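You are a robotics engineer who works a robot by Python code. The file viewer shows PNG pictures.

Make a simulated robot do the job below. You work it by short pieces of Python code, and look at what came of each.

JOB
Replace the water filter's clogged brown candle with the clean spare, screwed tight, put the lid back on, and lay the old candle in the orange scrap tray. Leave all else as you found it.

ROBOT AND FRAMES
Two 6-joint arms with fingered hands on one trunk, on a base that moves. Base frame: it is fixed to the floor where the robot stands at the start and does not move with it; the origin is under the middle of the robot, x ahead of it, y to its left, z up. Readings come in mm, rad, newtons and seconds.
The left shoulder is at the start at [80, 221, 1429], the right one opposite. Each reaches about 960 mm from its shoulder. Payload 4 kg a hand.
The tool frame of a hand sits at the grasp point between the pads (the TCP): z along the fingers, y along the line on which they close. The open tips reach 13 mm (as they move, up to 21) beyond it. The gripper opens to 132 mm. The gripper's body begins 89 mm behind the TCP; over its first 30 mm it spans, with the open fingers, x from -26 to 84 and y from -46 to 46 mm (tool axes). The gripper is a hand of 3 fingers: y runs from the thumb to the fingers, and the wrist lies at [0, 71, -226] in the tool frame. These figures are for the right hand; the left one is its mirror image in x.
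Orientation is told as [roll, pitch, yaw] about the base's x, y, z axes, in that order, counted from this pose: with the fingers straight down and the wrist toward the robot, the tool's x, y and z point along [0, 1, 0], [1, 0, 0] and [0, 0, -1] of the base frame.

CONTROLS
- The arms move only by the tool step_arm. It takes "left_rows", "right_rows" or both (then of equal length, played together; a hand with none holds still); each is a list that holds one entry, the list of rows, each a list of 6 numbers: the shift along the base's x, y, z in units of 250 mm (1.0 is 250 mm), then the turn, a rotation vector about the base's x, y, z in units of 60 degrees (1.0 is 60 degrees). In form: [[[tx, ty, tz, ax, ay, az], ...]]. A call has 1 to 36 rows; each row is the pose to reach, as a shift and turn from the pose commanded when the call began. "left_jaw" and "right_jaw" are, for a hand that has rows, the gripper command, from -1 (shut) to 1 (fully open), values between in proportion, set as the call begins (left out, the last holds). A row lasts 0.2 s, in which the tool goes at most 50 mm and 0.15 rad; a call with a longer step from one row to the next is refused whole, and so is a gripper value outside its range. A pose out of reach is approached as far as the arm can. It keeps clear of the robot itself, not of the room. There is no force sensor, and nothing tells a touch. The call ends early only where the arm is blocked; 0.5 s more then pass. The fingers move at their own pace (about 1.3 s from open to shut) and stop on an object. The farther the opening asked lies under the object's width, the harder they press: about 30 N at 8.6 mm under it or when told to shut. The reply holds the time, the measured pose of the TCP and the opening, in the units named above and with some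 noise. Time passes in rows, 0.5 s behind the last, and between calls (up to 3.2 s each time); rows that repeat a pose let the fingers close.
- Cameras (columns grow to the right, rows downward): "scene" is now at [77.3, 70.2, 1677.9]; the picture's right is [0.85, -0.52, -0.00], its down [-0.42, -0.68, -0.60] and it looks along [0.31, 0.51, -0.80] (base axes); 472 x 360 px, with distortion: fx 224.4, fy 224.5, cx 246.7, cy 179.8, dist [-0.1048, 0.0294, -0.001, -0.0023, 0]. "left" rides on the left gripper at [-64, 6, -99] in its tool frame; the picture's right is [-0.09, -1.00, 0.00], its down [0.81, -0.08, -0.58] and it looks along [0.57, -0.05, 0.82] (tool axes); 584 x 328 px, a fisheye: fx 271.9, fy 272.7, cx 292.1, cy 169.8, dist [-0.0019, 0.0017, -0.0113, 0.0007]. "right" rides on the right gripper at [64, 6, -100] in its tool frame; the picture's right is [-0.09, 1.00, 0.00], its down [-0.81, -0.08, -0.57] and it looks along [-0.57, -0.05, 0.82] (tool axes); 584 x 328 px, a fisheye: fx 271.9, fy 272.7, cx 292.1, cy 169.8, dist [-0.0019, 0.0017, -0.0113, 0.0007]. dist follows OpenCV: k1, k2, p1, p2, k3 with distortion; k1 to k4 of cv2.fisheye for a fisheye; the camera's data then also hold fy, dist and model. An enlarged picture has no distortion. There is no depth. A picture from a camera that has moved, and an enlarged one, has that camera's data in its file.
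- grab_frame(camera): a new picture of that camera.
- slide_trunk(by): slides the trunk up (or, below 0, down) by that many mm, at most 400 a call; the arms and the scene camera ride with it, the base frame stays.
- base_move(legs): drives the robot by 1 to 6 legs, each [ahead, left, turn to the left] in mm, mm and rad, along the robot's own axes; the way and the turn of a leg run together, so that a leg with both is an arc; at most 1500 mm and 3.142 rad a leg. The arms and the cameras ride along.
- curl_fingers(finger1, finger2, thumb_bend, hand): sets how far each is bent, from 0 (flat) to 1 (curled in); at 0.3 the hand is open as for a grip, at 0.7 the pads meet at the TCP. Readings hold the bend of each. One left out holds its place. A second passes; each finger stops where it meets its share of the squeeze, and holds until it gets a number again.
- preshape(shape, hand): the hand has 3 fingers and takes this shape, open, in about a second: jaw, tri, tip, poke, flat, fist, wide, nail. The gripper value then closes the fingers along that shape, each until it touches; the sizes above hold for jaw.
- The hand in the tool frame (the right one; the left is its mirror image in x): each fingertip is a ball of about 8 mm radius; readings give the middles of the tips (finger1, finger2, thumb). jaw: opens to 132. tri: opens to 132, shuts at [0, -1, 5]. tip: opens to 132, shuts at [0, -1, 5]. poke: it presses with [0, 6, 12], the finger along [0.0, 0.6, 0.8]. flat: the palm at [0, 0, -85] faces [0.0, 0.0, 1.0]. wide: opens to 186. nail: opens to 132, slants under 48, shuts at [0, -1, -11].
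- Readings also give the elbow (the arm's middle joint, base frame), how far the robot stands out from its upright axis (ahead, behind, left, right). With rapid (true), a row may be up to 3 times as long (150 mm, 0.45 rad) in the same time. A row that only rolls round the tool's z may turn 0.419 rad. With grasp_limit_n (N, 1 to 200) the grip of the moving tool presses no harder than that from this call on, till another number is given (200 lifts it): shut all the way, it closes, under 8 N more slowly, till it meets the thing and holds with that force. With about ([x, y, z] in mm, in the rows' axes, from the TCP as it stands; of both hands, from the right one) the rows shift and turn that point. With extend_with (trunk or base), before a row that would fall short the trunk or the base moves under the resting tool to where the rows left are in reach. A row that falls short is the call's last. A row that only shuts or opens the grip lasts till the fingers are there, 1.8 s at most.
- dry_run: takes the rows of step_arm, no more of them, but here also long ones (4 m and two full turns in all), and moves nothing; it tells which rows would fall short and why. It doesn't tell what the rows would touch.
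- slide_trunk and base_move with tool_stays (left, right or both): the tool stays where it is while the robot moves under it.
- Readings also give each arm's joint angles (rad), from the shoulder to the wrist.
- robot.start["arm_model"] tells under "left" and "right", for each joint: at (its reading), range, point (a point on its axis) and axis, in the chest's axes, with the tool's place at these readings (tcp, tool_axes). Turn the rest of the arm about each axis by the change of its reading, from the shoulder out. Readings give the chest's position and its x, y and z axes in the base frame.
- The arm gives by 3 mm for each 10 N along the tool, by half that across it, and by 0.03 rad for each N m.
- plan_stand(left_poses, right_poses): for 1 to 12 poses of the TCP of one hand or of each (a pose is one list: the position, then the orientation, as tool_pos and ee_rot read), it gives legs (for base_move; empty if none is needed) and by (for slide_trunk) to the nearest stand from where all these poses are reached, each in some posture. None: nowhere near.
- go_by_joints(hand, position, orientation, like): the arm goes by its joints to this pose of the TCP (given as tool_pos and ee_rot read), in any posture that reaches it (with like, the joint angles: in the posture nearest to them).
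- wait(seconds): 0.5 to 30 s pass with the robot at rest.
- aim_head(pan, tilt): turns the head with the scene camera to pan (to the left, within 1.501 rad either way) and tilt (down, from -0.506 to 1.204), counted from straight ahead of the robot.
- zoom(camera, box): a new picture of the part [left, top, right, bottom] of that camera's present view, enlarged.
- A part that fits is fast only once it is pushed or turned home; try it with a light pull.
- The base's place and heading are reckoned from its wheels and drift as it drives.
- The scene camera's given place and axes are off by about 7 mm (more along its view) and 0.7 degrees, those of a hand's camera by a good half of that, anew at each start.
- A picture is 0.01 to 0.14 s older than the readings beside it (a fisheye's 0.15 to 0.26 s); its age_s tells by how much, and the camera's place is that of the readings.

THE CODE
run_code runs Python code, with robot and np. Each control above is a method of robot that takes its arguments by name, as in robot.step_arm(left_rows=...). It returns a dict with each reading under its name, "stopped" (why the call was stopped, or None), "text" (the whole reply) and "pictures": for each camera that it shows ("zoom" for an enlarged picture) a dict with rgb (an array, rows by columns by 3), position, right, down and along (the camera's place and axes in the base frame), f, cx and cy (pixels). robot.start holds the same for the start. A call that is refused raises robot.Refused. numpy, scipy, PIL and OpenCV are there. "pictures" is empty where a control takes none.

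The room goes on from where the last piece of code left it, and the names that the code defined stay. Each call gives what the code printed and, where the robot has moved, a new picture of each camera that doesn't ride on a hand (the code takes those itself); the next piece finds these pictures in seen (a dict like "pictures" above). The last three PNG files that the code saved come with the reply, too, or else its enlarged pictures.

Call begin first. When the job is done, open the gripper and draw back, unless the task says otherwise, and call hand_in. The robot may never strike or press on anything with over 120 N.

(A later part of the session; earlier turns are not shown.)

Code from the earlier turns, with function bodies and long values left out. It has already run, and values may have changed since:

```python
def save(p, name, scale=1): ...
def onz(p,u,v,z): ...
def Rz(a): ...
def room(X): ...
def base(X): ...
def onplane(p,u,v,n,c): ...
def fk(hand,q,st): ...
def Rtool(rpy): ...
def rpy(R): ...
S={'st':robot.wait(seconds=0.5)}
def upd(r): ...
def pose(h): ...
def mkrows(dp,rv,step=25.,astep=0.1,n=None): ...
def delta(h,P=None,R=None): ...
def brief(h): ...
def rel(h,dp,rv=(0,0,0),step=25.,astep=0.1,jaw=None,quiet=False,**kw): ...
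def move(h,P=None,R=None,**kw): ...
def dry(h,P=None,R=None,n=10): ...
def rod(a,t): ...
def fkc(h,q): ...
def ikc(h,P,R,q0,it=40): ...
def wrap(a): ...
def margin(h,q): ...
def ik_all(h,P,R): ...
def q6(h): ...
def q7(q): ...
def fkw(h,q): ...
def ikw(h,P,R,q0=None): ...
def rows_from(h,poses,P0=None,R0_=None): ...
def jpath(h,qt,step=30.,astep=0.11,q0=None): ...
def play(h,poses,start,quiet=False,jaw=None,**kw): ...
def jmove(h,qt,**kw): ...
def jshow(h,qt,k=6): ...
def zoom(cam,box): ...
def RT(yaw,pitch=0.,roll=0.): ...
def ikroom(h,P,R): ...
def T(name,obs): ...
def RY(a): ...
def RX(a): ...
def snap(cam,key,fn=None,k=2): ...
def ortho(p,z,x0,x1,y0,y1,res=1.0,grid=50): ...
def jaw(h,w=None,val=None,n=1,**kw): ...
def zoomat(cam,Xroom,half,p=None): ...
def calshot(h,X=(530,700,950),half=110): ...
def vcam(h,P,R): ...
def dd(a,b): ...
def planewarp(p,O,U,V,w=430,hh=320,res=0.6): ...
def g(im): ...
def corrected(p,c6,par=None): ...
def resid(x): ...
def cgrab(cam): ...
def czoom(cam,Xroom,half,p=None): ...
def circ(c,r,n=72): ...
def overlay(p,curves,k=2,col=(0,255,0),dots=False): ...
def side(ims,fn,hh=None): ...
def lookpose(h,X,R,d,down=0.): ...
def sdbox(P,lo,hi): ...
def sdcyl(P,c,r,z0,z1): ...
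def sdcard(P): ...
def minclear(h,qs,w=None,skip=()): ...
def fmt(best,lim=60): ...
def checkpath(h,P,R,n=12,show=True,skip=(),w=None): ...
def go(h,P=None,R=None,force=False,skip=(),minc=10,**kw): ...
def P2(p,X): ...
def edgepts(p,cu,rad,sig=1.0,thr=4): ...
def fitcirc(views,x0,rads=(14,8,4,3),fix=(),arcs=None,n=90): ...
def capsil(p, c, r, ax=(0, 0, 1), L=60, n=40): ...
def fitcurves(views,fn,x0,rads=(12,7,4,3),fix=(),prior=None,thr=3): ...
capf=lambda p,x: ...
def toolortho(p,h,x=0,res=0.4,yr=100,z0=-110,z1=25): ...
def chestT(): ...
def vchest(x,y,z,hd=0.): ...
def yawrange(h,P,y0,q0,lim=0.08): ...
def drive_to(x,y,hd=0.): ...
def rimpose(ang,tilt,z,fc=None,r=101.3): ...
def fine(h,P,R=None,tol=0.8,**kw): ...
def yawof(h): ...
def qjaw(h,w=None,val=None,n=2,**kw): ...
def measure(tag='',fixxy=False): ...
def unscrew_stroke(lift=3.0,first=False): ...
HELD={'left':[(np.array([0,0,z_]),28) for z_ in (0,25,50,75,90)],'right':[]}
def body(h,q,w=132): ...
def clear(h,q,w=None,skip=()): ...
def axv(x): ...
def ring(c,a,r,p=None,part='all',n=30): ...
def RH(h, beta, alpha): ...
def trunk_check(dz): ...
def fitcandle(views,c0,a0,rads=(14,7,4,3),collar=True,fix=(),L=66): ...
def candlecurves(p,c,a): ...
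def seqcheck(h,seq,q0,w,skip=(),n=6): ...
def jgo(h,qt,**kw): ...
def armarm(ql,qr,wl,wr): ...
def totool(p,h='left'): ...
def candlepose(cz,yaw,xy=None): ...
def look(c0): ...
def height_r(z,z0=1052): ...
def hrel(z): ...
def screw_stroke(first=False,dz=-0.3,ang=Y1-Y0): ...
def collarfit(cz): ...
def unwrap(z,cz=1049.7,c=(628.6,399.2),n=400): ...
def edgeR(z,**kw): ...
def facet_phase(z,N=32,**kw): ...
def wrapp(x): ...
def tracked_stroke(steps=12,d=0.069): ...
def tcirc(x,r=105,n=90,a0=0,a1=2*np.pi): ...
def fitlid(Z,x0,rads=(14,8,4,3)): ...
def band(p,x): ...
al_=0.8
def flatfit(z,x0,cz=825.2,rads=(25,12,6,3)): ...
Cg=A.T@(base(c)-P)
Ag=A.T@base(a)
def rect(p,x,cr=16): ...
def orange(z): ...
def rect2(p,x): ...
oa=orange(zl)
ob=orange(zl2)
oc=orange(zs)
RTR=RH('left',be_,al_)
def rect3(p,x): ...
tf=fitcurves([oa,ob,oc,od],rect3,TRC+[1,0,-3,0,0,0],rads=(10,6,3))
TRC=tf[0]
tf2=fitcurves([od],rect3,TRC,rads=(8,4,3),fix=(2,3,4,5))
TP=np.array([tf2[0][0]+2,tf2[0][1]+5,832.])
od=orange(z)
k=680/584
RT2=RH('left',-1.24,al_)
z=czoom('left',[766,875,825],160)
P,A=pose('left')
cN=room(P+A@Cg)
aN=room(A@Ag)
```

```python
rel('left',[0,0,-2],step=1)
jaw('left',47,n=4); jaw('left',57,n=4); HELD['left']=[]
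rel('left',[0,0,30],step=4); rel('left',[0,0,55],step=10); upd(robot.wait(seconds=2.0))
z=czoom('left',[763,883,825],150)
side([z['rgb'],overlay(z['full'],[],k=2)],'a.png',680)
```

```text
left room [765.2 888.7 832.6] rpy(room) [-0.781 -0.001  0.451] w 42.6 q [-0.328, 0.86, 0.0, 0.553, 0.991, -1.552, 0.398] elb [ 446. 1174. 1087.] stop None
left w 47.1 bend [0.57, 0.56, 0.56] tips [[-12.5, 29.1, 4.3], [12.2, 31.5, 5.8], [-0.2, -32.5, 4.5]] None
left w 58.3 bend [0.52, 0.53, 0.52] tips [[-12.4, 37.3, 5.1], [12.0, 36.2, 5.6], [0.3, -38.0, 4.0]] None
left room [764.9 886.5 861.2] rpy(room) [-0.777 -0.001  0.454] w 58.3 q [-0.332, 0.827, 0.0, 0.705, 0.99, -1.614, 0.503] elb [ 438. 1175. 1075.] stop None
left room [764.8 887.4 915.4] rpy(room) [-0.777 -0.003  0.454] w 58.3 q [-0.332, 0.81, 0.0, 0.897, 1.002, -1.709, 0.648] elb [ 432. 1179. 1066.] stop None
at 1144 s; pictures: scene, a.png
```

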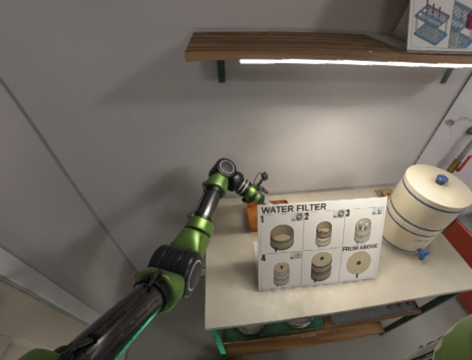

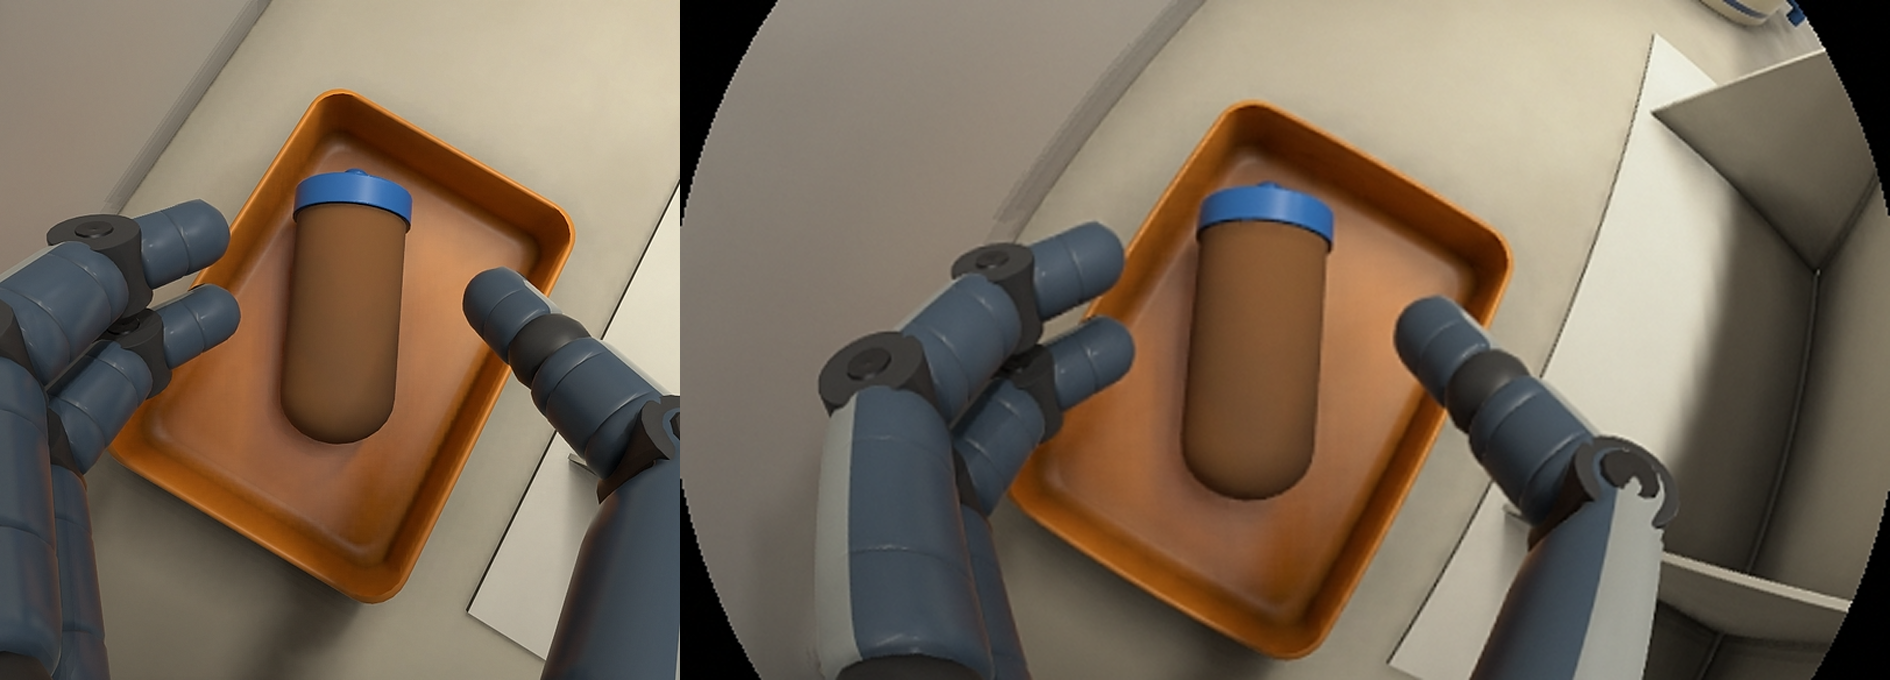

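```python
go('left',[735,1020,955],RH('left',-0.95,al_),step=20)
go('left',[690,1110,950],RH('left',-0.6,al_),step=20)
go('left',[560,1160,950],RH('left',-0.4,al_),step=20)
jaw('left',132); jaw('right',132)
upd(robot.slide_trunk(by=270)); drive_to(-40,1058); drive_to(-40,900); brief('left'); brief('right')
upd(robot.wait(seconds=2.0))
robot.aim_head(pan=-0.3,tilt=0.8); p=cgrab('scene'); save(p,'a.png',2.5)
z1=czoom('scene',[630,345,970],42); z2=czoom('scene',[700,850,900],42); side([overlay(z2,[],k=1.8),overlay(z1,[],k=1.8)],'b.png',700)
```

```text
path margin 0.12 q [-0.14  0.56  1.45  1.07 -1.89  0.91] clear {}
left room [ 734.2 1021.2  954.3] rpy(room) [-0.773  0.001  0.618] w 58.3 q [-0.145, 0.552, 0.0, 1.475, 1.068, -1.894, 0.922] elb [ 378. 1240. 1002.] stop None
  path margin 0.12 q [-0.03  0.3   1.86  1.01 -1.79  1.15] clear {}
left room [ 688.9 1107.8  952.1] rpy(room) [-0.769 -0.001  0.971] w 58.3 q [-0.037, 0.288, 0.0, 1.887, 1.009, -1.785, 1.168] elb [ 294. 1270.  952.] stop None
  path margin 0.22 q [ 0.05 -0.09  2.34  0.97 -1.76  1.29] clear {}
left room [ 560.2 1160.1  950.2] rpy(room) [-0.771 -0.002  1.171] w 58.3 q [0.049, -0.094, 0.0, 2.358, 0.965, -1.759, 1.293] elb [ 155. 1281.  922.] stop None
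left w 131.7 bend [0.3, 0.29, 0.25] tips [[-11.6, 72.0, 5.1], [11.4, 74.2, 6.2], [0.7, -75.2, 3.4]] None
right w 130.8 bend [0.3, 0.3, 0.31] tips [[12.1, 74.0, 4.8], [-12.5, 73.7, 4.4], [-0.1, -74.5, 4.1]] None
stopped None base [ -37. 1058.    0.] -0.016 chest [ -38. 1056. 1568.]
stopped None base [-47. 900.   0.] -0.015 chest [ -42.  902. 1569.]
left room [ 447.7 1001.5 1220.2] rpy(room) [-0.774  0.     1.163] w 131.7 q [0.049, -0.091, 0.0, 2.361, 0.967, -1.763, 1.3] elb [  42. 1119. 1194.] stop None
right room [  29.4  425.4 1077.3] rpy(room) [ 0.198 -0.452  2.309] w 130.8 q [1.349, -0.297, 0.0, 2.297, 0.0, -1.703, 2.498] elb [  16.  751. 1203.] stop None
at 1163 s; pictures: scene, a.png, b.png
```

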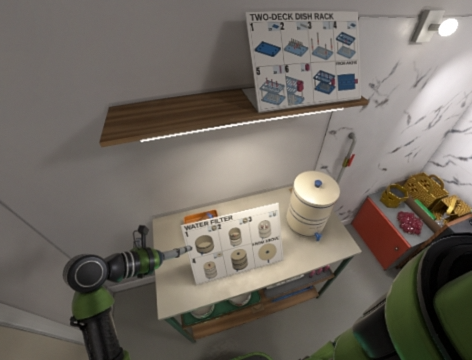

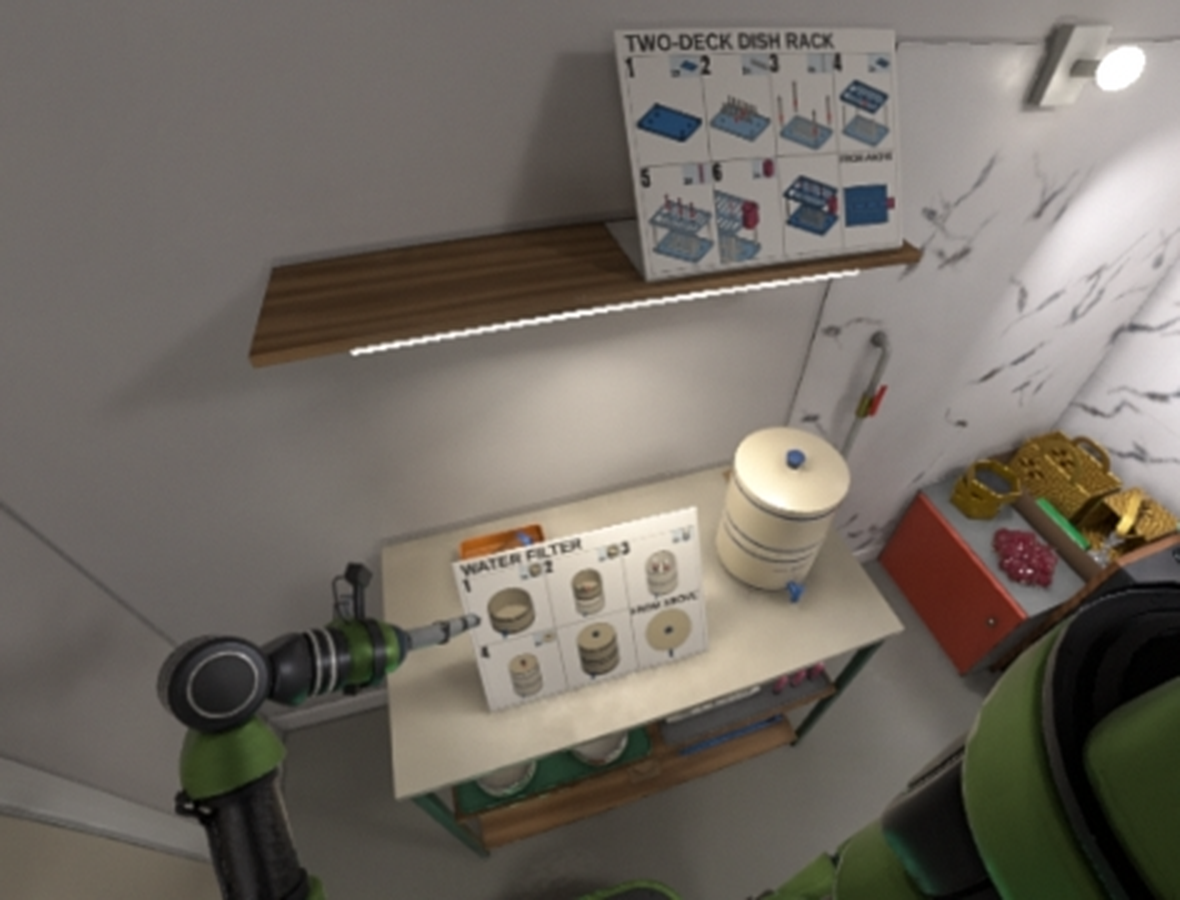

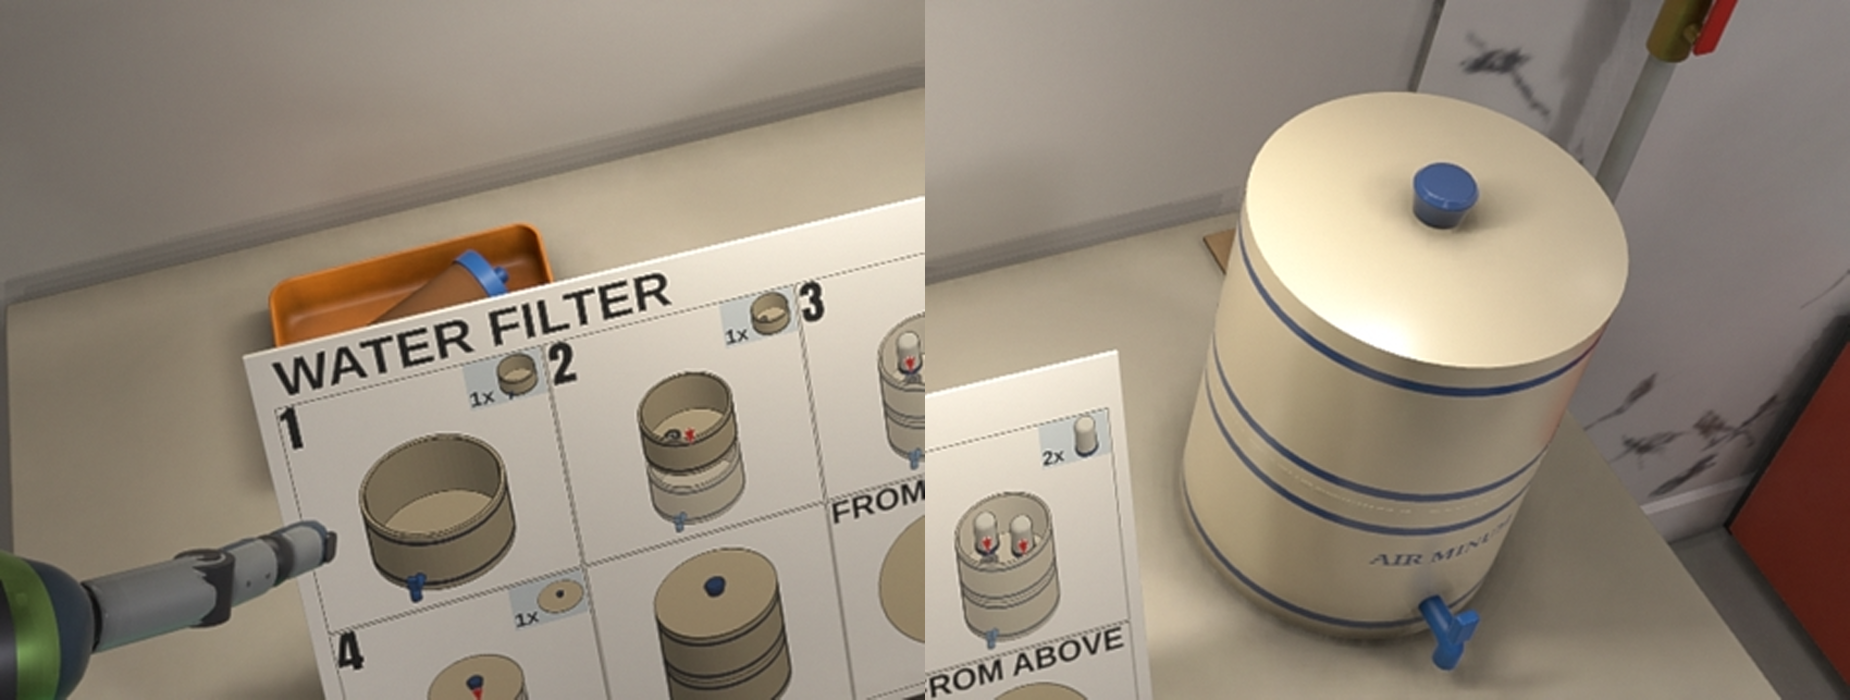

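Request:
hand_in()

```text
Handed in.
```

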